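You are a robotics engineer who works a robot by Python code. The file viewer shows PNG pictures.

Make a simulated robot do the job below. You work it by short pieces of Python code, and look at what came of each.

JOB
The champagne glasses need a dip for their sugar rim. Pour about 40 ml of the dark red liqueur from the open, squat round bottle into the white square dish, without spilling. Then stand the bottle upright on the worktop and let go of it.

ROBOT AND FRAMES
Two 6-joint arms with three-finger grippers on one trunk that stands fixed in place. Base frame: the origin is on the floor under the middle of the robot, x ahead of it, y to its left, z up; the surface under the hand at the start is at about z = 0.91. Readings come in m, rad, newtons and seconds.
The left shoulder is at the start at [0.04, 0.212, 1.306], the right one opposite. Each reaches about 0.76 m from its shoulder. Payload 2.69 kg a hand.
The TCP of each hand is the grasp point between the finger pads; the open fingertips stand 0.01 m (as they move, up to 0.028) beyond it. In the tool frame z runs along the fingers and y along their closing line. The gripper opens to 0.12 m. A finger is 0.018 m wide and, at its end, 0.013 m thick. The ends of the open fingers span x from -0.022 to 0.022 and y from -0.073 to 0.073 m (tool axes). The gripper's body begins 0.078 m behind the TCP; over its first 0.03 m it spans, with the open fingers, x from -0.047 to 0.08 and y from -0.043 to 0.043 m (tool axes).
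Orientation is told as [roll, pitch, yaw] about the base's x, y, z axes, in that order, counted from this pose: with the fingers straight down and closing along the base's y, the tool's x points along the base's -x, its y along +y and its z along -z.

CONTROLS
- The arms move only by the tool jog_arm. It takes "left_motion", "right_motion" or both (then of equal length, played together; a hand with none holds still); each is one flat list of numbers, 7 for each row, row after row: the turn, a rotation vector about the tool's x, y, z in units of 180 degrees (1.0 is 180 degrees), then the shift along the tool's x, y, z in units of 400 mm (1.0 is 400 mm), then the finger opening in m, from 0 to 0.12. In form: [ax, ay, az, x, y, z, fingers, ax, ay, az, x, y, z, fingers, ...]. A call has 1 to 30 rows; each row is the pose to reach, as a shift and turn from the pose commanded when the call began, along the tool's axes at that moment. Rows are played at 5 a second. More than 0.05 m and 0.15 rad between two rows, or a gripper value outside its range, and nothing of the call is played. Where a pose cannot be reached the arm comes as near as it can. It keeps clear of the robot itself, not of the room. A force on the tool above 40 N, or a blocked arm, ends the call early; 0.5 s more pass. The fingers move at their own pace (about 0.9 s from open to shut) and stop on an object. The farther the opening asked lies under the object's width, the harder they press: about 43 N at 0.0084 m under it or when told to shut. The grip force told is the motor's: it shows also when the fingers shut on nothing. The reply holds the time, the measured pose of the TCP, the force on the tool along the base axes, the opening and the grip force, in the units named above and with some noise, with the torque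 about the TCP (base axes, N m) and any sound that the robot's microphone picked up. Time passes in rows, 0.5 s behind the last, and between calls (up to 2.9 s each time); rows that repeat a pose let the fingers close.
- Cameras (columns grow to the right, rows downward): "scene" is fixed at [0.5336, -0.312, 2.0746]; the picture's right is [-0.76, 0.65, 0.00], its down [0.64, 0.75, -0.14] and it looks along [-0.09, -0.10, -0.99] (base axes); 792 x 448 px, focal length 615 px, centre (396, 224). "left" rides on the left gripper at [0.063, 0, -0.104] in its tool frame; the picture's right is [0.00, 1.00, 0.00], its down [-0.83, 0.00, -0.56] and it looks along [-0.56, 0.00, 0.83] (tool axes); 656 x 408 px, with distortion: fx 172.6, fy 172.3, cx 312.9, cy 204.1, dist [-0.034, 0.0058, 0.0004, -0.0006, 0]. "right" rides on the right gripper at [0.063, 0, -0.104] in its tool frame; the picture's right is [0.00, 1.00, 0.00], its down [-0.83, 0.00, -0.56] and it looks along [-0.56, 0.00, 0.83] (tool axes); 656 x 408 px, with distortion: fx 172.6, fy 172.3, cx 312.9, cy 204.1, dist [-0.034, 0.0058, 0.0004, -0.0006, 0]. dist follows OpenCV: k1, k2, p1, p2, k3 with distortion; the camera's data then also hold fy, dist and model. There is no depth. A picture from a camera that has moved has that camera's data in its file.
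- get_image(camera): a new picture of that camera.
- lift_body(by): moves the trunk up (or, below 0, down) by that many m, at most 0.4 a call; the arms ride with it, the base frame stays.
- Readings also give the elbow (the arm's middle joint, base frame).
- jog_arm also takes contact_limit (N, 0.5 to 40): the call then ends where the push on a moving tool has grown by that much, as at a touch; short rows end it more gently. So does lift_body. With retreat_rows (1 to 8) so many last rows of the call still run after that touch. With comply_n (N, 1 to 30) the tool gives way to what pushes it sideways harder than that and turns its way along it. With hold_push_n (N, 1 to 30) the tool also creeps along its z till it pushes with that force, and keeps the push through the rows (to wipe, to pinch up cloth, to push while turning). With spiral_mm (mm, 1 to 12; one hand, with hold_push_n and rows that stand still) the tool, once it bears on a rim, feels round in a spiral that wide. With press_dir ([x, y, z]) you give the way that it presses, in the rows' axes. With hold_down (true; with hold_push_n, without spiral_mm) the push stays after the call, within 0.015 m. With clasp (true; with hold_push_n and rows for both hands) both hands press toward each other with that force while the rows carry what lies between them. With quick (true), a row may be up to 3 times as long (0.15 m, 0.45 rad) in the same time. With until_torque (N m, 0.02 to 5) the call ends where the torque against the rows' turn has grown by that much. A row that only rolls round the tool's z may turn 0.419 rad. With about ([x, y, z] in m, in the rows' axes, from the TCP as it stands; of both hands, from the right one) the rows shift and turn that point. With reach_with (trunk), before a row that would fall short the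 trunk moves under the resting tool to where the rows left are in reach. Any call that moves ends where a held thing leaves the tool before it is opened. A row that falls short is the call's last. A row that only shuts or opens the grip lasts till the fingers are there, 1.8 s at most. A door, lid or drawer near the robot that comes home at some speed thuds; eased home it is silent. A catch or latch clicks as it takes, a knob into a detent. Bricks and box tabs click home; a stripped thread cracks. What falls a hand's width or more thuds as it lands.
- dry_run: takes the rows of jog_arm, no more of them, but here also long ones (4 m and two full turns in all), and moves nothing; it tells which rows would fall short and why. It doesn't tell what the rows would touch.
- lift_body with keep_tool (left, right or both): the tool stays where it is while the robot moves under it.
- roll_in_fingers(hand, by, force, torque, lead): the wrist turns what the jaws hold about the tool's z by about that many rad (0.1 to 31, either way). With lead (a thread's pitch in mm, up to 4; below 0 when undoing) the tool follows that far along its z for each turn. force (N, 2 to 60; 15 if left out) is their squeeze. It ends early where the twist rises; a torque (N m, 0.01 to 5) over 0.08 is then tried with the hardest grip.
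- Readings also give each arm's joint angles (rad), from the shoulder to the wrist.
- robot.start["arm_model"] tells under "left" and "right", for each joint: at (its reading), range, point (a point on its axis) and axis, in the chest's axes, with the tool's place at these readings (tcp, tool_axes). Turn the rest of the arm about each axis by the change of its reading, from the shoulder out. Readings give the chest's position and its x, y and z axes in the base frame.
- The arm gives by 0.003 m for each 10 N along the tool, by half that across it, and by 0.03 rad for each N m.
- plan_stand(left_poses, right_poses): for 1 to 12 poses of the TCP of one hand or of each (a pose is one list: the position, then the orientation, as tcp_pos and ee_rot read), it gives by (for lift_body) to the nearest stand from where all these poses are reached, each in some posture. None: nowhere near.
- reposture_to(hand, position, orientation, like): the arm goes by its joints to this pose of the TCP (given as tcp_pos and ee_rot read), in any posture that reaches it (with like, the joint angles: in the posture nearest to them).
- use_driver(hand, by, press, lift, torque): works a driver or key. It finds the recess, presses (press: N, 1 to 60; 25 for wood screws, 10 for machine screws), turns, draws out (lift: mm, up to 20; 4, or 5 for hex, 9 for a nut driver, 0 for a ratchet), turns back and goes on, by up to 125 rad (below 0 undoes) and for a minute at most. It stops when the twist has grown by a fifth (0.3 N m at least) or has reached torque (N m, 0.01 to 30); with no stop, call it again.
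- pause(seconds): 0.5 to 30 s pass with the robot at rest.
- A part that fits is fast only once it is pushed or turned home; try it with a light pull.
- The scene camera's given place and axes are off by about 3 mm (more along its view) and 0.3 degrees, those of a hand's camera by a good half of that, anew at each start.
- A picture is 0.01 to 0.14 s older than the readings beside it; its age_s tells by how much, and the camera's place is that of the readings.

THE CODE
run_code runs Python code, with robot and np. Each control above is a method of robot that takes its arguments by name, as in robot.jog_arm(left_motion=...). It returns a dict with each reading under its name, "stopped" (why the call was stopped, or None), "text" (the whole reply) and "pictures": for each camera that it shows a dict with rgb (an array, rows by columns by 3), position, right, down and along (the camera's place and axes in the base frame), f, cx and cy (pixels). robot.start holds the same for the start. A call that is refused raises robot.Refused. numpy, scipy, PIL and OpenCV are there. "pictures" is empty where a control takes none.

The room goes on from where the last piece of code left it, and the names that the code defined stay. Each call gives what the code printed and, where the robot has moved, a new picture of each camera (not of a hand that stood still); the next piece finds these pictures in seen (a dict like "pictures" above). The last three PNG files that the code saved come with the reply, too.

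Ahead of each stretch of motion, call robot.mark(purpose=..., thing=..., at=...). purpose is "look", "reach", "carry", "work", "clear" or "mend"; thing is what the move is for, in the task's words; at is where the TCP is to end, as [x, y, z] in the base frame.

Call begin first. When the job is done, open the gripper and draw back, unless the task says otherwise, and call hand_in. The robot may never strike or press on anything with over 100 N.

Request:
begin()

```text
The code runs in /workdir/runs/start0.
clock: 0.0
left_tcp_pos: [0.5519, 0.2132, 1.0137]
left_ee_rot: [0.0, 0.0, 0.0]
left_force: [-0.2, 0.3, -0.5]
left_ft_torque: [0.0, -0.01, -0.04]
left_grip_width: 0.12
left_finger_force: 0.1
left_joint angles: [1.103, 0.0, 0.0, 0.737, 0.0, -1.84, 0.0]
left_elbow: [0.3128, 0.2117, 1.1993]
right_tcp_pos: [0.345, -0.4191, 1.2138]
right_ee_rot: [0.001, 0.0, 0.002]
right_force: [0.1, -0.4, -0.6]
right_ft_torque: [-0.03, 0.01, 0.02]
right_grip_width: 0.12
right_finger_force: 0.0
right_joint angles: [-0.229, 2.327, 0.0, 1.723, 2.295, -1.239, 0.115]
right_elbow: [0.1157, -0.4251, 1.4939]
trunk travel left (down, up): [-0.432, 0.065]
chest position: [0.0007, -0.0, 1.3059]
chest axes: [[1.0, 0.0004, -0.0002], [-0.0004, 1.0, 0.0001], [0.0002, -0.0001, 1.0]]
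at 0 s; pictures: scene, right, left
```

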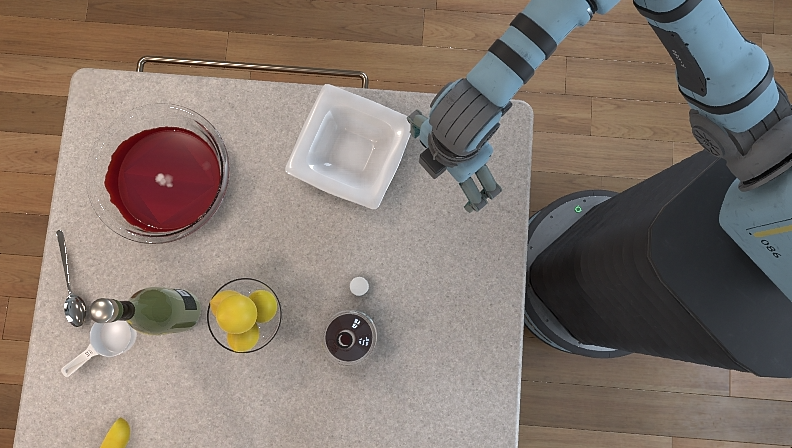

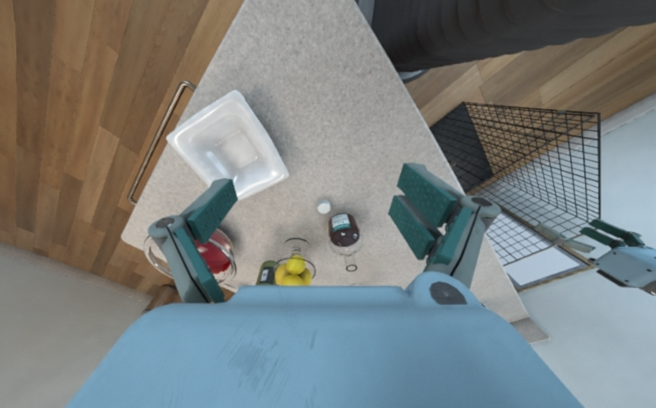

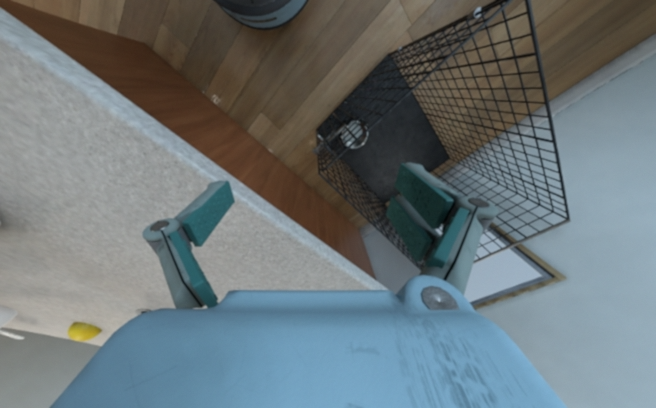

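```python
from PIL import Image
import cv2
S=robot.start
print(S.keys())
print(S['text'] if 'text' in S else '')
print(S['arm_model'])
for k,p in S['pictures'].items():
    print(k,{a:b for a,b in p.items() if a!='rgb'})
def crop(p,box,sc,name):
    im=Image.fromarray(p['rgb']).crop(box)
    im=im.resize((im.width*sc,im.height*sc),Image.BICUBIC); im.save(name)
P0=S['pictures']
crop(P0['scene'],(305,265,405,385),8,'a.png')
crop(P0['right'],(290,185,390,295),9,'b.png')
crop(P0['scene'],(270,70,430,220),6,'c.png')
```

```text
dict_keys(['stopped', 'text', 'clock', 'left_tcp_pos', 'left_ee_rot', 'left_force', 'left_ft_torque', 'left_grip_width', 'left_finger_force', 'left_joint angles', 'left_elbow', 'right_tcp_pos', 'right_ee_rot', 'right_force', 'right_ft_torque', 'right_grip_width', 'right_finger_force', 'right_joint angles', 'right_elbow', 'trunk travel left (down, up)', 'chest position', 'chest axes', 'pictures', 'arm_model'])
clock: 0.0
left_tcp_pos: [0.5519, 0.2132, 1.0137]
left_ee_rot: [0.0, 0.0, 0.0]
left_force: [-0.2, 0.3, -0.5]
left_ft_torque: [0.0, -0.01, -0.04]
left_grip_width: 0.12
left_finger_force: 0.1
left_joint angles: [1.103, 0.0, 0.0, 0.737, 0.0, -1.84, 0.0]
left_elbow: [0.3128, 0.2117, 1.1993]
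right_tcp_pos: [0.345, -0.4191, 1.2138]
right_ee_rot: [0.001, 0.0, 0.002]
right_force: [0.1, -0.4, -0.6]
right_ft_torque: [-0.03, 0.01, 0.02]
right_grip_width: 0.12
right_finger_force: 0.0
right_joint angles: [-0.229, 2.327, 0.0, 1.723, 2.295, -1.239, 0.115]
right_elbow: [0.1157, -0.4251, 1.4939]
trunk travel left (down, up): [-0.432, 0.065]
chest position: [0.0007, -0.0, 1.3059]
chest axes: [[1.0, 0.0004, -0.0002], [-0.0004, 1.0, 0.0001], [0.0002, -0.0001, 1.0]]
{'left': {'at': [1.10235, 0.0, 0.0, 0.7374, 0.0, -1.83975, -0.00035], 'range': [[-1.15192, 2.96706], [-0.40143, 2.56563], [0.0, 0.0], [0.03491, 2.51327], [-2.86234, 2.86234], [-2.00713, 2.00713], [-3.00197, 3.00197]], 'point': [[0.0397, 0.1475, 0.0001], [0.0397, 0.2122, 0.0001], [0.1182, 0.2122, -0.0396], [0.3138, 0.2122, -0.1075], [0.3949, 0.2122, -0.1139], [0.5515, 0.2122, -0.0707], [0.5515, 0.2122, -0.1257]], 'axis': [[0.0, -1.0, 0.0001], [0.4513, 0.0001, 0.8924], [0.0, 0.0, 0.0], [0.0, -1.0, 0.0001], [-0.964, -0.0001, -0.266], [0.0, -1.0, 0.0], [-0.0002, 0.0, 1.0]], 'slides': [False, False, False, False, False, False, False], 'tcp': [0.5515, 0.2122, -0.2911], 'tool_axes': [[-1.0, 0.0003, -0.0002], [0.0003, 1.0, 0.0], [0.0002, 0.0, -1.0]]}, 'right': {'at': [-0.22934, 2.32652, 0.0, 1.72177, 2.29441, -1.23936, 0.11537], 'range': [[-1.15192, 2.96706], [-0.40143, 2.56563], [0.0, 0.0], [0.03491, 2.51327], [-2.86234, 2.86234], [-2.00713, 2.00713], [-3.00197, 3.00197]], 'point': [[0.0397, -0.1472, 0.0001], [0.0397, -0.2119, 0.0001], [0.0534, -0.2759, 0.0589], [0.1124, -0.4252, 0.1896], [0.1925, -0.4368, 0.1821], [0.3451, -0.419, 0.1293], [0.3451, -0.419, 0.0743]], 'axis': [[0.0, -1.0, 0.0001], [-0.9739, 0.0, 0.2272], [0.0, 0.0, 0.0], [0.1653, 0.6858, 0.7087], [0.9393, 0.1094, -0.325], [0.1157, -0.9933, 0.0], [0.0003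, 0.0001, -1.0]], 'slides': [False, False, False, False, False, False, False], 'tcp': [0.3452, -0.419, -0.0911], 'tool_axes': [[-1.0, -0.0006, -0.0003], [-0.0006, 1.0, 0.0001], [0.0003, 0.0001, -1.0]]}}
scene {'position': array([ 0.5336, -0.312 ,  2.0746]), 'right': array([-0.7597,  0.6502,  0.    ]), 'down': array([ 0.6441,  0.7526, -0.1366]), 'along': array([-0.0888, -0.1038, -0.9906]), 'f': 615.4, 'cx': 396.0, 'cy': 224.0, 'age_s': 0.04}
right {'position': array([ 0.2827, -0.4176,  1.319 ]), 'right': array([-0.0041,  1.    ,  0.002 ]), 'down': array([0.8311, 0.0023, 0.5562]), 'along': array([ 0.5562,  0.004 , -0.8311]), 'f': 172.6, 'cx': 312.9, 'cy': 204.1, 'fy': 172.3, 'dist': array([-0.034 ,  0.0058,  0.0004, -0.0006,  0.    ]), 'model': 'radial', 'age_s': 0.018}
left {'position': array([0.4893, 0.2126, 1.1182]), 'right': array([4.2e-03, 1.0e+00, 5.0e-04]), 'down': array([ 0.8314, -0.0038,  0.5556]), 'along': array([ 0.5556, -0.002 , -0.8314]), 'f': 172.6, 'cx': 312.9, 'cy': 204.1, 'fy': 172.3, 'dist': array([-0.034 ,  0.0058,  0.0004, -0.0006,  0.    ]), 'model': 'radial', 'age_s': 0.051}
at 0 s; pictures: a.png, b.png, c.png
```

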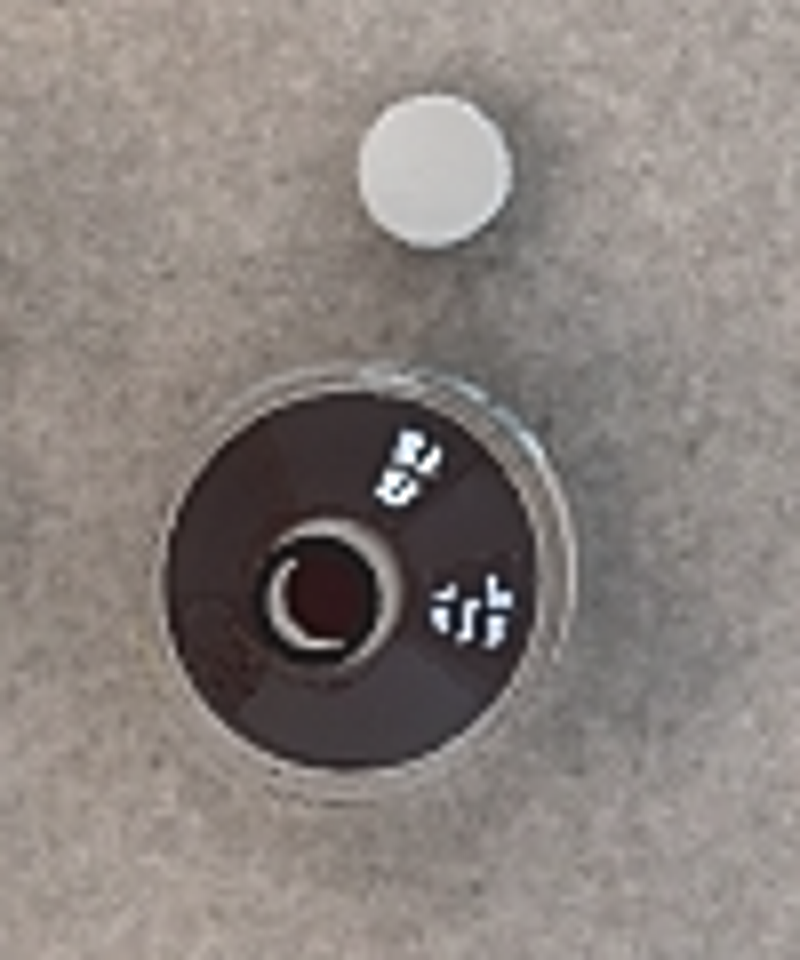

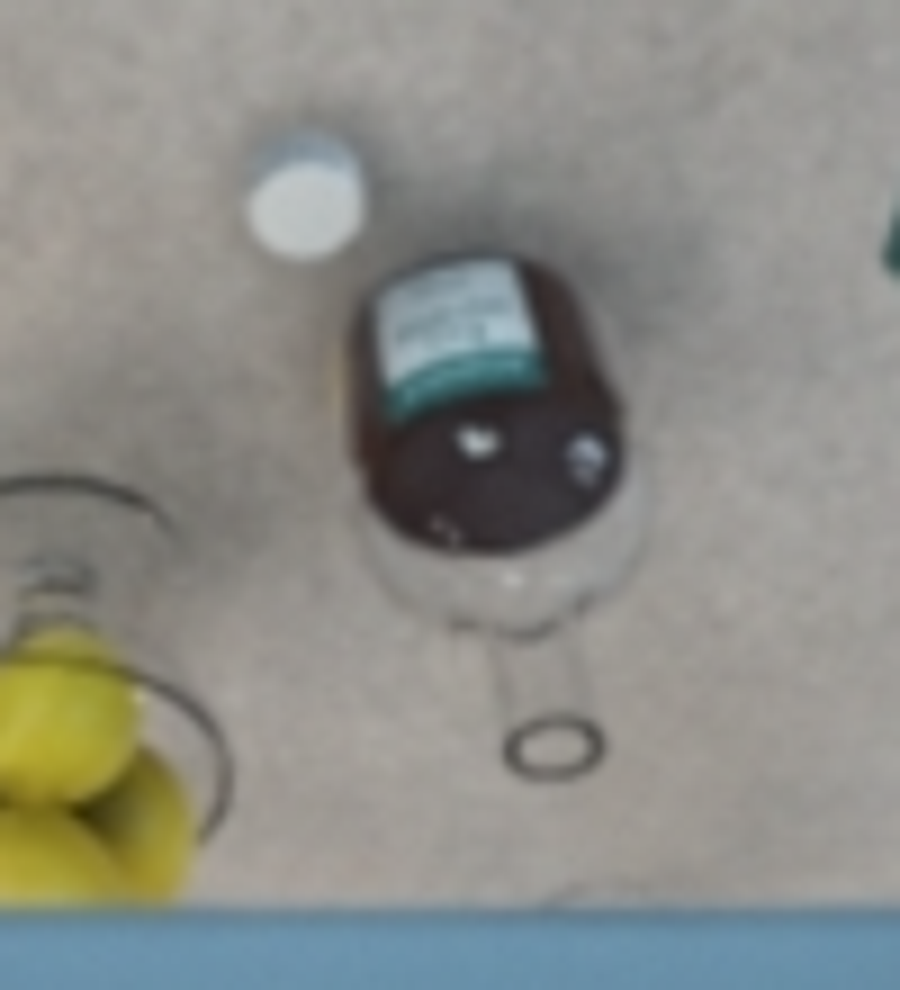

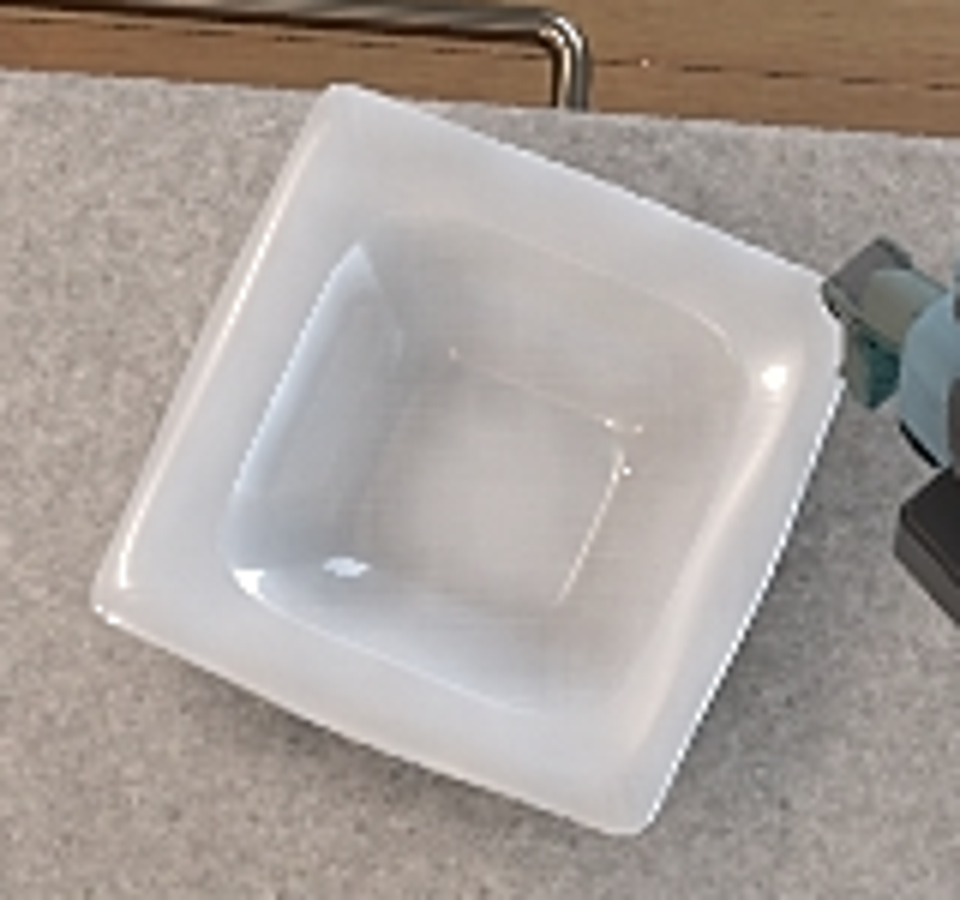

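```python
from scipy.spatial.transform import Rotation as Rot
from scipy.optimize import least_squares
np.set_printoptions(precision=4,suppress=True,linewidth=160)
def camR(p): 
    return np.array([p['right'],p['down'],p['along']])
def Kd(p):
    K=np.array([[p['f'],0,p['cx']],[0,p.get('fy',p['f']),p['cy']],[0,0,1.]])
    return K,np.array(p.get('dist',np.zeros(5)),float)
def ray(p,u,v):
    K,d=Kd(p)
    x=cv2.undistortPointsIter(np.array([[[u,v]]],float),K,d,None,None,(3,100,1e-10))[0,0]
    r=camR(p).T@np.array([x[0],x[1],1]); return r/np.linalg.norm(r)
def proj(p,X):
    X=np.atleast_2d(X).astype(float); K,d=Kd(p)
    Xc=(X-p['position'])@camR(p).T
    return cv2.projectPoints(Xc,np.zeros(3),np.zeros(3),K,d)[0][:,0]
def onz(p,u,v,z):
    r=ray(p,u,v); return p['position']+r*(z-p['position'][2])/r[2]
def tri(obs):
    A=np.zeros((3,3));b=np.zeros(3);rs=[]
    for p,u,v in obs:
        r=ray(p,u,v);M=np.eye(3)-np.outer(r,r);A+=M;b+=M@p['position'];rs.append((M,p['position']))
    X=np.linalg.solve(A,b); return X,[round(float(np.linalg.norm(M@(X-c))),4) for M,c in rs]
def avg(cam,n=8):
    ps=[robot.get_image(camera=cam)['pictures'][cam] for i in range(n)]
    p=dict(ps[-1]); p['rgb']=np.mean([q['rgb'] for q in ps],0).round().astype(np.uint8)
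    for k in ['position','right','down','along']: p[k]=np.mean([q[k] for q in ps],0)
    return p
sc0=avg('scene'); r0=avg('right'); l0=avg('left')
print(r0['position'],camR(r0))
print('mouth',tri([(sc0,305+320/8-.5,265+600/8-.5),(r0,290+553/9-.5,185+747/9-.5)]))
print('liq',tri([(sc0,305+350/8-.5,265+581/8-.5),(r0,290+495/9-.5,185+465/9-.5)]))
print('cap',tri([(sc0,305+435/8-.5,265+171/8-.5),(r0,290+307/9-.5,185+210/9-.5)]))
crop(r0,(150,70,310,220),6,'a.png')
crop(r0,(310,195,380,285),12,'b.png')
crop(r0,(130,200,330,310),6,'c.png')
```

```text
[ 0.2827 -0.4176  1.319 ] [[-0.0041  1.      0.002 ]
 [ 0.8311  0.0023  0.5562]
 [ 0.5562  0.004  -0.8311]]
mouth (array([ 0.628 , -0.3279,  1.0693]), [0.001, 0.001])
liq (array([ 0.6298, -0.3276,  0.9644]), [0.0018, 0.0018])
cap (array([ 0.5582, -0.3874,  0.9265]), [0.0016, 0.0016])
at 0 s; pictures: a.png, b.png, c.png
```

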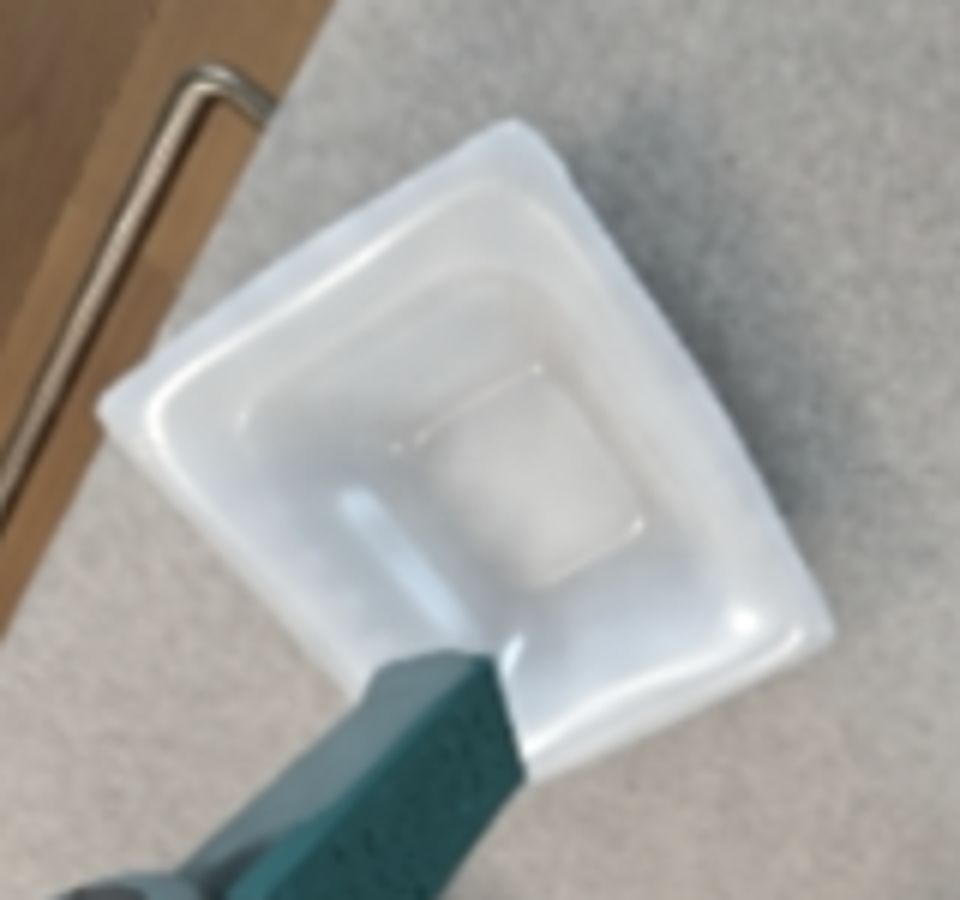

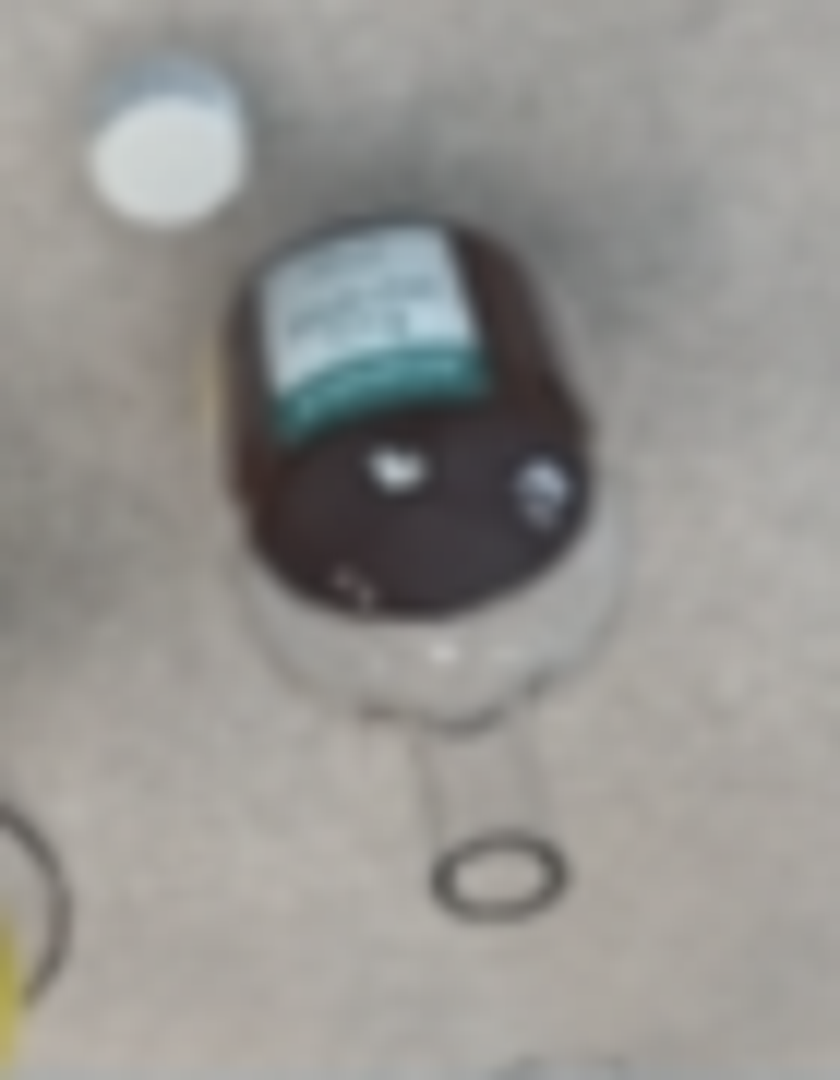

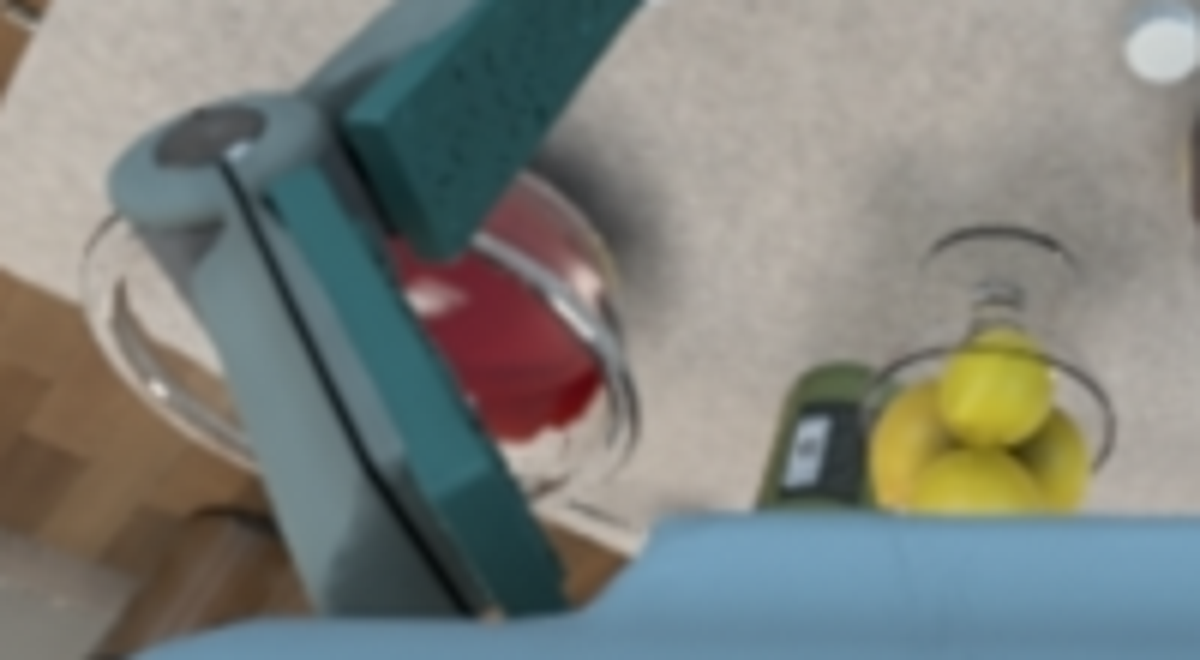

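```python
def s6(u,v): return (sc0,270+u/6-.5,70+v/6-.5)
def r6(u,v): return (r0,150+u/6-.5,70+v/6-.5)
print(tri([s6(338,85),r6(98,408)]))
print(tri([s6(640,832),r6(835,635)]))
print(tri([s6(838,295),r6(518,120)]))
print('floor',tri([s6(490,490),r6(530,478)]))
for z in (0.97,0.98): print(onz(*s6(95,610),z))
for nm,(u,v) in dict(c1=(533,101),c2=(72,68),e1=(518,447),e2=(18,447)).items(): print(nm,onz(sc0,u,v,0.91))
for (u,v) in [(247,0),(215,60),(122,238),(355,0),(400,80),(460,190),(527,315)]: print((u,v),onz(r0,u,v,0.91))
print('lemonglass',tri([(sc0,244.5,315),(r0,130+990/6,200+430/6)]))
print('champ top',onz(sc0,104,310,1.22),onz(sc0,175,312,0.91))
print('bowl',onz(sc0,160,173,1.0))
# overlay table edges
im=r0['rgb'].copy(); im=cv2.resize(im,None,fx=2,fy=2,interpolation=cv2.INTER_CUBIC)
for z,c in ((0.91,(255,0,0)),(0.89,(0,255,0))):
  for a,b in [((533,101),(72,68)),((533.5,110),(518,447)),((71,78),(18,447))]:
    A=onz(sc0,*a,z);B=onz(sc0,*b,z)
    for q in proj(r0,np.linspace(A,B,40)):
        if abs(q).max()<2000: cv2.circle(im,tuple(int(x) for x in (q+.5)*2),1,c,-1)
Image.fromarray(im).save('a.png')
crop(sc0,(0,0,792,448),2,'b.png')
```

```text
(array([ 0.3609, -0.7185,  0.9563]), [0.0013, 0.0013])
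(array([ 0.4427, -0.472 ,  0.9652]), [0.002, 0.002])
(array([ 0.2787, -0.57  ,  0.9202]), [0.0035, 0.0035])
floor (array([ 0.4023, -0.5997,  0.9006]), [0.0019, 0.0019])
[ 0.5252 -0.634   0.97  ]
[ 0.5252 -0.6311  0.98  ]
c1 [ 0.0661 -0.4444  0.91  ]
c2 [ 0.7138 -1.0879  0.91  ]
e1 [0.5269 0.0215 0.91  ]
e2 [ 1.218 -0.57   0.91 ]
(247, 0) [ 0.1563 -0.5242  0.91  ]
(215, 60) [ 0.2333 -0.599   0.91  ]
(122, 238) [ 0.6969 -1.0644  0.91  ]
(355, 0) [ 0.1556 -0.3485  0.91  ]
(400, 80) [ 0.2629 -0.2461  0.91  ]
(460, 190) [ 0.508 -0.008  0.91 ]
(527, 315) [1.2859 0.7637 0.91  ]
lemonglass (array([ 0.7385, -0.4712,  1.0038]), [0.0024, 0.0024])
champ top [ 0.8397 -0.572   1.22  ] [ 0.8519 -0.5768  0.91  ]
bowl [ 0.6973 -0.768   1.    ]
at 0 s; pictures: a.png, b.png
```

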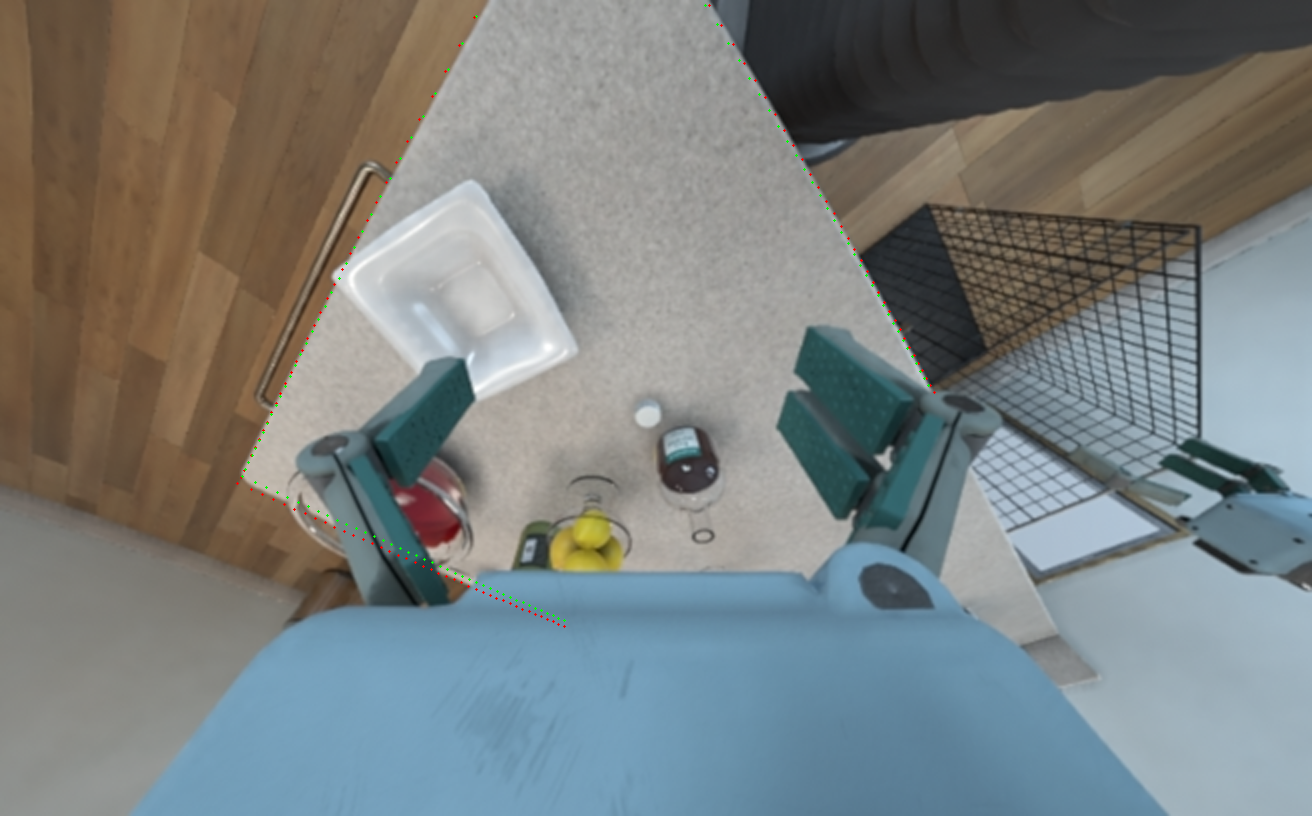

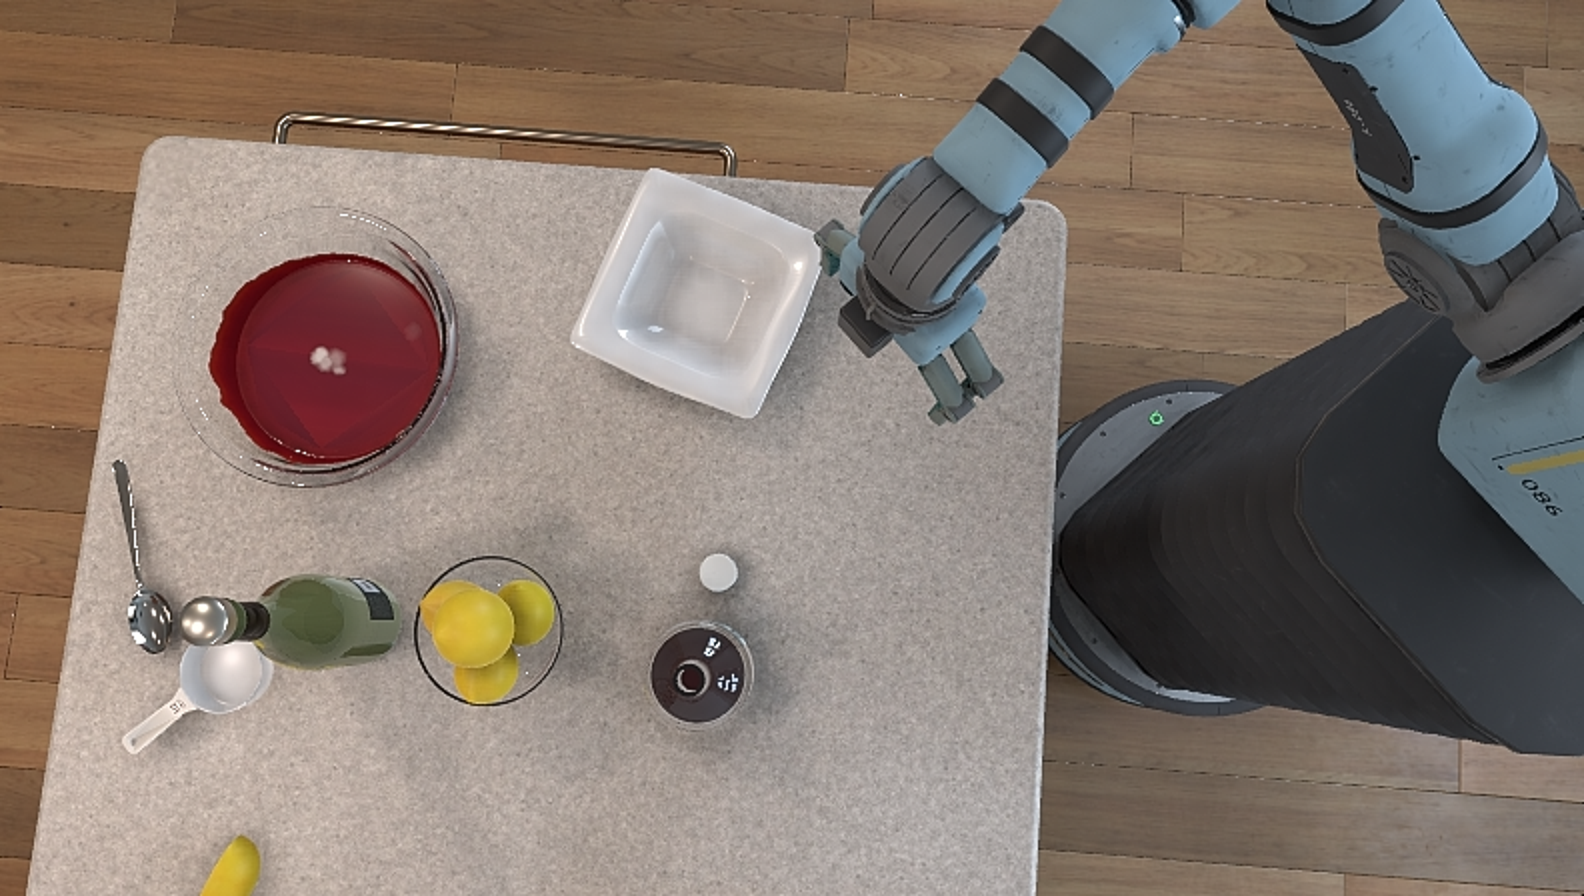

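```python
import time
t=time.time()
r=robot.get_image(camera='right'); print(r['text'], time.time()-t)
print({k:v for k,v in r.items() if k not in('pictures','text')})
print([m for m in dir(robot) if not m.startswith('_')])
```

```text
taken 0.8613698482513428
{'stopped': None, 'taken': ''}
['Refused', 'start']
at 0 s; pictures: none, as the robot has not moved
```

```python
AM=S['arm_model']['right']
q_at=np.array(AM['at']);PT=np.array(AM['point']);AX=np.array(AM['axis']);RG=np.array(AM['range'])
T0=np.array(AM['tcp']);R0=np.array(AM['tool_axes']).T
chest=np.array(S['chest position'])
def fk(q,dz=0,pts=False):
    R=np.eye(3);t=np.zeros(3);P=[]
    for i in range(7):
        P.append(R@PT[i]+t)
        if i==2: continue
        Ri=Rot.from_rotvec(AX[i]/np.linalg.norm(AX[i])*(q[i]-q_at[i])).as_matrix()
        t=t+R@(PT[i]-Ri@PT[i]);R=R@Ri
    off=chest+[0,0,dz]
    if pts: return np.array(P)+off
    return R@T0+t+off,R@R0
IDX=[0,1,3,4,5,6]
def ik(p,R,q0,dz=0):
    def f(x):
        q=np.zeros(7);q[IDX]=x;pp,RR=fk(q,dz)
        return np.r_[pp-p,0.2*Rot.from_matrix(RR@R.T).as_rotvec()]
    x0=np.clip(np.array(q0)[IDX],RG[IDX,0]+1e-4,RG[IDX,1]-1e-4)
    s=least_squares(f,x0,bounds=(RG[IDX,0],RG[IDX,1]),max_nfev=60)
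    q=np.zeros(7);q[IDX]=s.x;return q,np.linalg.norm(s.fun)
def allik(p,R,dz=0,n=24):
    rng=np.random.default_rng(0);out=[]
    for i in range(n):
        q,e=ik(p,R,rng.uniform(RG[:,0],RG[:,1]),dz)
        if e<1e-3 and not any(abs(q-o).max()<0.05 for o in out): out.append(q)
    return out
def Rg(az,pitch,up=True):
    a,b=np.radians([az,pitch])
    z=np.array([np.cos(a)*np.cos(b),np.sin(a)*np.cos(b),-np.sin(b)])
    x=np.array([np.cos(a)*np.sin(b),np.sin(a)*np.sin(b),np.cos(b)])*(1 if up else -1)
    return np.array([x,np.cross(z,x),z]).T
B=np.array([0.628,-0.328,0.91])
for up in (True,False):
  for az in (-30,-10,10):
    for pitch in (20,35,50):
        sols=allik(B+[0,0,0.06],Rg(az,pitch,up),n=12)
        print(up,az,pitch)
        for q in sols: print('    ',q.round(2),'elbow',fk(q,pts=True)[3].round(2))
```

```text
True -30 20
     [ 0.52  0.03  0.    1.09 -0.87 -0.63 -2.17] elbow [ 0.21 -0.22  1.06]
     [0.52 0.03 0.   1.09 2.28 0.63 0.97] elbow [ 0.21 -0.22  1.06]
True -30 35
     [ 0.61  0.06  0.    1.13 -0.47 -0.91 -2.51] elbow [ 0.23 -0.23  1.08]
True -30 50
     [ 0.78  0.1   0.    0.98 -0.25 -1.14 -2.64] elbow [ 0.27 -0.24  1.12]
True -10 20
     [ 0.43  0.2   0.    1.21 -0.05 -0.43 -2.89] elbow [ 0.18 -0.27  1.06]
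True -10 35
     [ 0.54  0.21  0.    1.23  0.07 -0.82 -3.  ] elbow [ 0.21 -0.27  1.07]
True -10 50
True 10 20
     [ 0.47  0.36  0.    1.06 -2.06  0.48 -0.83] elbow [ 0.19 -0.31  1.07]
True 10 35
     [ 0.58  0.35  0.    1.1  -2.47  0.81 -0.47] elbow [ 0.21 -0.31  1.09]
True 10 50
     [ 0.77  0.32  0.    0.96 -2.66  1.09 -0.4 ] elbow [ 0.25 -0.3   1.12]
False -30 20
     [ 0.52  0.03  0.    1.09 -0.87 -0.63  0.98] elbow [ 0.21 -0.22  1.06]
     [ 0.52  0.03  0.    1.09  2.28  0.63 -2.17] elbow [ 0.21 -0.22  1.06]
False -30 35
     [ 0.61  0.06  0.    1.13 -0.47 -0.91  0.64] elbow [ 0.23 -0.23  1.08]
     [ 0.61  0.06  0.    1.13  2.68  0.91 -2.51] elbow [ 0.23 -0.23  1.08]
False -30 50
     [ 0.78  0.1   0.    0.98 -0.25 -1.14  0.51] elbow [ 0.27 -0.24  1.12]
False -10 20
False -10 35
     [ 0.54  0.21  0.    1.23  0.07 -0.82  0.14] elbow [ 0.21 -0.27  1.07]
False -10 50
     [ 0.73  0.21  0.    1.07  0.11 -1.11  0.08] elbow [ 0.25 -0.27  1.11]
False 10 20
     [ 0.47  0.36  0.    1.06 -2.06  0.48  2.31] elbow [ 0.19 -0.31  1.07]
     [ 0.47  0.36  0.    1.06  1.08 -0.48 -0.83] elbow [ 0.19 -0.31  1.07]
False 10 35
     [ 0.58  0.35  0.    1.1  -2.46  0.81  2.68] elbow [ 0.21 -0.31  1.09]
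     [ 0.58  0.35  0.    1.1   0.68 -0.81 -0.47] elbow [ 0.21 -0.31  1.09]
False 10 50
     [ 0.77  0.32  0.    0.96 -2.66  1.09  2.74] elbow [ 0.25 -0.3   1.12]
     [ 0.77  0.32  0.    0.96  0.49 -1.09 -0.4 ] elbow [ 0.25 -0.3   1.12]
at 0 s; pictures: none, as the robot has not moved
```

```python
def overlay(p,box,sc,curves,name,gam=1.0):
    im=Image.fromarray(p['rgb']).crop(box); im=np.array(im.resize((im.width*sc,im.height*sc),Image.BICUBIC))
    im=(255*(im/255.)**gam).astype(np.uint8)
    for X,c in curves:
        for q in proj(p,X):
            if abs(q).max()<5000: cv2.circle(im,(int((q[0]+.5-box[0])*sc),int((q[1]+.5-box[1])*sc)),1,c,-1)
    Image.fromarray(im).save(name)
def ring(c,r,z,n=60):
    a=np.linspace(0,2*np.pi,n,endpoint=False); return np.c_[c[0]+r*np.cos(a),c[1]+r*np.sin(a),np.full(n,z)]
cur=[(ring(B,0.044,0.91),(255,0,0)),(ring(B,0.0415,0.967),(0,255,0)),(ring(B,0.045,0.995),(0,0,255)),(ring(B,0.014,1.025),(255,255,0)),(ring(B,0.013,1.069),(255,0,255))]
overlay(r0,(310,195,380,285),12,cur,'a.png'); overlay(sc0,(315,300,390,375),12,cur,'b.png')
qs=np.array(S['right_joint angles'])
for az,pitch,back,z in [(-25,25,0.13,1.04),(-30,25,0.13,1.04),(-20,20,0.13,1.03)]:
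    a=np.radians(az);p=np.array([B[0]-back*np.cos(a),B[1]-back*np.sin(a),z])
    for q in allik(p,Rg(az,pitch),n=30):
        print(az,pitch,p,q.round(2))
        for s in np.linspace(0,1,11):
            qq=qs+(q-qs)*s;pp,RR=fk(qq);P=fk(qq,pts=True)
            print('    ',pp.round(3),'z',RR[:,2].round(2),'el',P[3].round(2),'wr',P[5].round(2))
```

```text
-25 25 [ 0.5102 -0.2731  1.04  ] [ 0.16 -0.11  0.    2.   -0.52 -1.09 -2.78]
     [ 0.346 -0.419  1.215] z [ 0.  0. -1.] el [ 0.11 -0.43  1.5 ] wr [ 0.35 -0.42  1.44]
     [ 0.346 -0.458  1.17 ] z [ 0.08 -0.02 -1.  ] el [ 0.09 -0.47  1.44] wr [ 0.33 -0.45  1.39]
     [ 0.353 -0.481  1.12 ] z [ 0.17 -0.03 -0.98] el [ 0.08 -0.49  1.38] wr [ 0.32 -0.47  1.34]
     [ 0.368 -0.486  1.072] z [ 0.28 -0.05 -0.96] el [ 0.07 -0.5   1.31] wr [ 0.31 -0.48  1.28]
     [ 0.389 -0.477  1.03 ] z [ 0.4  -0.06 -0.92] el [ 0.06 -0.5   1.24] wr [ 0.3  -0.46  1.23]
     [ 0.415 -0.454  0.998] z [ 0.52 -0.08 -0.85] el [ 0.06 -0.47  1.17] wr [ 0.3  -0.44  1.19]
     [ 0.443 -0.422  0.98 ] z [ 0.63 -0.11 -0.77] el [ 0.07 -0.44  1.12] wr [ 0.3  -0.4   1.15]
     [ 0.47  -0.385  0.976] z [ 0.72 -0.15 -0.68] el [ 0.08 -0.38  1.07] wr [ 0.31 -0.35  1.13]
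     [ 0.492 -0.345  0.986] z [ 0.79 -0.21 -0.58] el [ 0.09 -0.32  1.04] wr [ 0.32 -0.3   1.11]
     [ 0.506 -0.307  1.009] z [ 0.82 -0.29 -0.49] el [ 0.1  -0.25  1.02] wr [ 0.32 -0.24  1.12]
     [ 0.51  -0.273  1.04 ] z [ 0.82 -0.38 -0.42] el [ 0.12 -0.18  1.02] wr [ 0.33 -0.19  1.13]
-25 25 [ 0.5102 -0.2731  1.04  ] [ 0.16 -0.11  0.    2.    2.62  1.09  0.36]
     [ 0.346 -0.419  1.215] z [ 0.  0. -1.] el [ 0.11 -0.43  1.5 ] wr [ 0.35 -0.42  1.44]
     [ 0.385 -0.392  1.185] z [ 0.25  0.28 -0.93] el [ 0.09 -0.47  1.44] wr [ 0.33 -0.45  1.39]
     [ 0.425 -0.368  1.178] z [ 0.5   0.48 -0.72] el [ 0.08 -0.49  1.38] wr [ 0.32 -0.47  1.34]
     [ 0.461 -0.353  1.185] z [ 0.7   0.56 -0.45] el [ 0.07 -0.5   1.31] wr [ 0.31 -0.48  1.28]
     [ 0.489 -0.353  1.198] z [ 0.85  0.5  -0.15] el [ 0.06 -0.5   1.24] wr [ 0.3  -0.46  1.23]
     [ 0.509 -0.365  1.203] z [0.94 0.33 0.08] el [ 0.06 -0.47  1.17] wr [ 0.3  -0.44  1.19]
     [ 0.52  -0.38   1.194] z [0.98 0.08 0.2 ] el [ 0.07 -0.44  1.12] wr [ 0.3  -0.4   1.15]
     [ 0.524 -0.388  1.167] z [ 0.97 -0.17  0.19] el [ 0.08 -0.38  1.07] wr [ 0.31 -0.35  1.13]
     [ 0.524 -0.377  1.126] z [ 0.93 -0.36  0.05] el [ 0.09 -0.32  1.04] wr [ 0.32 -0.3   1.11]
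     [ 0.519 -0.339  1.079] z [ 0.88 -0.44 -0.17] el [ 0.1  -0.25  1.02] wr [ 0.32 -0.24  1.12]
     [ 0.51  -0.273  1.04 ] z [ 0.82 -0.38 -0.42] el [ 0.12 -0.18  1.02] wr [ 0.33 -0.19  1.13]
-30 25 [ 0.5154 -0.263   1.04  ] [ 0.2  -0.21  0.    1.93 -0.69 -1.07 -2.72]
     [ 0.346 -0.419  1.215] z [ 0.  0. -1.] el [ 0.11 -0.43  1.5 ] wr [ 0.35 -0.42  1.44]
     [ 0.348 -0.462  1.169] z [ 0.09 -0.03 -1.  ] el [ 0.09 -0.47  1.44] wr [ 0.33 -0.46  1.39]
     [ 0.357 -0.489  1.119] z [ 0.19 -0.05 -0.98] el [ 0.08 -0.5   1.37] wr [ 0.31 -0.48  1.33]
     [ 0.373 -0.497  1.069] z [ 0.3  -0.07 -0.95] el [ 0.07 -0.51  1.3 ] wr [ 0.31 -0.48  1.28]
     [ 0.396 -0.489  1.025] z [ 0.42 -0.1  -0.9 ] el [ 0.06 -0.5   1.23] wr [ 0.3  -0.47  1.22]
     [ 0.423 -0.466  0.992] z [ 0.54 -0.13 -0.83] el [ 0.07 -0.47  1.16] wr [ 0.3  -0.44  1.18]
     [ 0.452 -0.432  0.973] z [ 0.64 -0.17 -0.75] el [ 0.07 -0.42  1.1 ] wr [ 0.31 -0.4   1.14]
     [ 0.479 -0.392  0.969] z [ 0.72 -0.22 -0.66] el [ 0.09 -0.37  1.06] wr [ 0.32 -0.34  1.11]
     [ 0.5   -0.348  0.98 ] z [ 0.77 -0.29 -0.56] el [ 0.1  -0.3   1.03] wr [ 0.33 -0.28  1.1 ]
     [ 0.512 -0.304  1.004] z [ 0.79 -0.37 -0.48] el [ 0.11 -0.23  1.02] wr [ 0.34 -0.22  1.11]
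     [ 0.515 -0.263  1.04 ] z [ 0.78 -0.45 -0.42] el [ 0.13 -0.15  1.03] wr [ 0.34 -0.16  1.13]
-30 25 [ 0.5154 -0.263   1.04  ] [ 0.2  -0.21  0.    1.93  2.45  1.07  0.42]
     [ 0.346 -0.419  1.215] z [ 0.  0. -1.] el [ 0.11 -0.43  1.5 ] wr [ 0.35 -0.42  1.44]
     [ 0.386 -0.397  1.185] z [ 0.26  0.27 -0.93] el [ 0.09 -0.47  1.44] wr [ 0.33 -0.46  1.39]
     [ 0.427 -0.376  1.175] z [ 0.51  0.46 -0.72] el [ 0.08 -0.5   1.37] wr [ 0.31 -0.48  1.33]
     [ 0.464 -0.363  1.181] z [ 0.72  0.54 -0.44] el [ 0.07 -0.51  1.3 ] wr [ 0.31 -0.48  1.28]
     [ 0.494 -0.363  1.191] z [ 0.87  0.48 -0.15] el [ 0.06 -0.5   1.23] wr [ 0.3  -0.47  1.22]
     [ 0.514 -0.373  1.195] z [0.95 0.3  0.09] el [ 0.07 -0.47  1.16] wr [ 0.3  -0.44  1.18]
     [ 0.526 -0.385  1.186] z [0.97 0.05 0.22] el [ 0.07 -0.42  1.1 ] wr [ 0.31 -0.4   1.14]
     [ 0.53  -0.389  1.159] z [ 0.96 -0.21  0.21] el [ 0.09 -0.37  1.06] wr [ 0.32 -0.34  1.11]
     [ 0.53  -0.374  1.12 ] z [ 0.91 -0.41  0.07] el [ 0.1  -0.3   1.03] wr [ 0.33 -0.28  1.1 ]
     [ 0.525 -0.333  1.076] z [ 0.85 -0.5  -0.16] el [ 0.11 -0.23  1.02] wr [ 0.34 -0.22  1.11]
     [ 0.515 -0.263  1.04 ] z [ 0.78 -0.45 -0.42] el [ 0.13 -0.15  1.03] wr [ 0.34 -0.16  1.13]
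-20 20 [ 0.5058 -0.2835  1.03  ] [ 0.07  0.    0.    2.   -0.42 -0.91 -2.75]
     [ 0.346 -0.419  1.215] z [ 0.  0. -1.] el [ 0.11 -0.43  1.5 ] wr [ 0.35 -0.42  1.44]
     [ 0.348 -0.456  1.17 ] z [ 0.08 -0.02 -1.  ] el [ 0.1  -0.47  1.44] wr [ 0.33 -0.45  1.39]
     [ 0.357 -0.478  1.121] z [ 0.18 -0.03 -0.98] el [ 0.08 -0.49  1.38] wr [ 0.32 -0.47  1.34]
     [ 0.371 -0.483  1.074] z [ 0.29 -0.04 -0.96] el [ 0.07 -0.5   1.32] wr [ 0.31 -0.48  1.28]
     [ 0.391 -0.475  1.033] z [ 0.42 -0.04 -0.91] el [ 0.06 -0.5   1.25] wr [ 0.3  -0.47  1.23]
     [ 0.415 -0.454  1.001] z [ 0.54 -0.05 -0.84] el [ 0.06 -0.48  1.19] wr [ 0.3  -0.44  1.19]
     [ 0.44  -0.424  0.981] z [ 0.65 -0.07 -0.75] el [ 0.06 -0.45  1.13] wr [ 0.3  -0.41  1.15]
     [ 0.464 -0.389  0.975] z [ 0.75 -0.11 -0.65] el [ 0.06 -0.4   1.08] wr [ 0.3  -0.37  1.12]
     [ 0.484 -0.352  0.983] z [ 0.83 -0.16 -0.54] el [ 0.07 -0.34  1.04] wr [ 0.3  -0.32  1.1 ]
     [ 0.499 -0.316  1.002] z [ 0.87 -0.23 -0.43] el [ 0.08 -0.28  1.02] wr [ 0.31 -0.26  1.1 ]
     [ 0.506 -0.284  1.03 ] z [ 0.88 -0.32 -0.34] el [ 0.09 -0.21  1.02] wr [ 0.31 -0.21  1.11]
-20 20 [ 0.5058 -0.2835  1.03  ] [0.07 0.   0.   2.   2.73 0.91 0.39]
     [ 0.346 -0.419  1.215] z [ 0.  0. -1.] el [ 0.11 -0.43  1.5 ] wr [ 0.35 -0.42  1.44]
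     [ 0.38  -0.391  1.183] z [ 0.23  0.28 -0.93] el [ 0.1  -0.47  1.44] wr [ 0.33 -0.45  1.39]
     [ 0.415 -0.365  1.172] z [ 0.45  0.48 -0.75] el [ 0.08 -0.49  1.38] wr [ 0.32 -0.47  1.34]
     [ 0.449 -0.348  1.175] z [ 0.64  0.58 -0.5 ] el [ 0.07 -0.5   1.32] wr [ 0.31 -0.48  1.28]
     [ 0.476 -0.344  1.183] z [ 0.8   0.55 -0.23] el [ 0.06 -0.5   1.25] wr [ 0.3  -0.47  1.23]
     [ 0.497 -0.352  1.186] z [0.91 0.41 0.  ] el [ 0.06 -0.48  1.19] wr [ 0.3  -0.44  1.19]
     [ 0.51  -0.364  1.177] z [0.97 0.2  0.14] el [ 0.06 -0.45  1.13] wr [ 0.3  -0.41  1.15]
     [ 0.516 -0.372  1.153] z [ 0.99 -0.03  0.16] el [ 0.06 -0.4   1.08] wr [ 0.3  -0.37  1.12]
     [ 0.517 -0.366  1.115] z [ 0.97 -0.22  0.06] el [ 0.07 -0.34  1.04] wr [ 0.3  -0.32  1.1 ]
     [ 0.513 -0.337  1.071] z [ 0.94 -0.33 -0.12] el [ 0.08 -0.28  1.02] wr [ 0.31 -0.26  1.1 ]
     [ 0.506 -0.284  1.03 ] z [ 0.88 -0.32 -0.34] el [ 0.09 -0.21  1.02] wr [ 0.31 -0.21  1.11]
at 0 s; pictures: a.png, b.png
```

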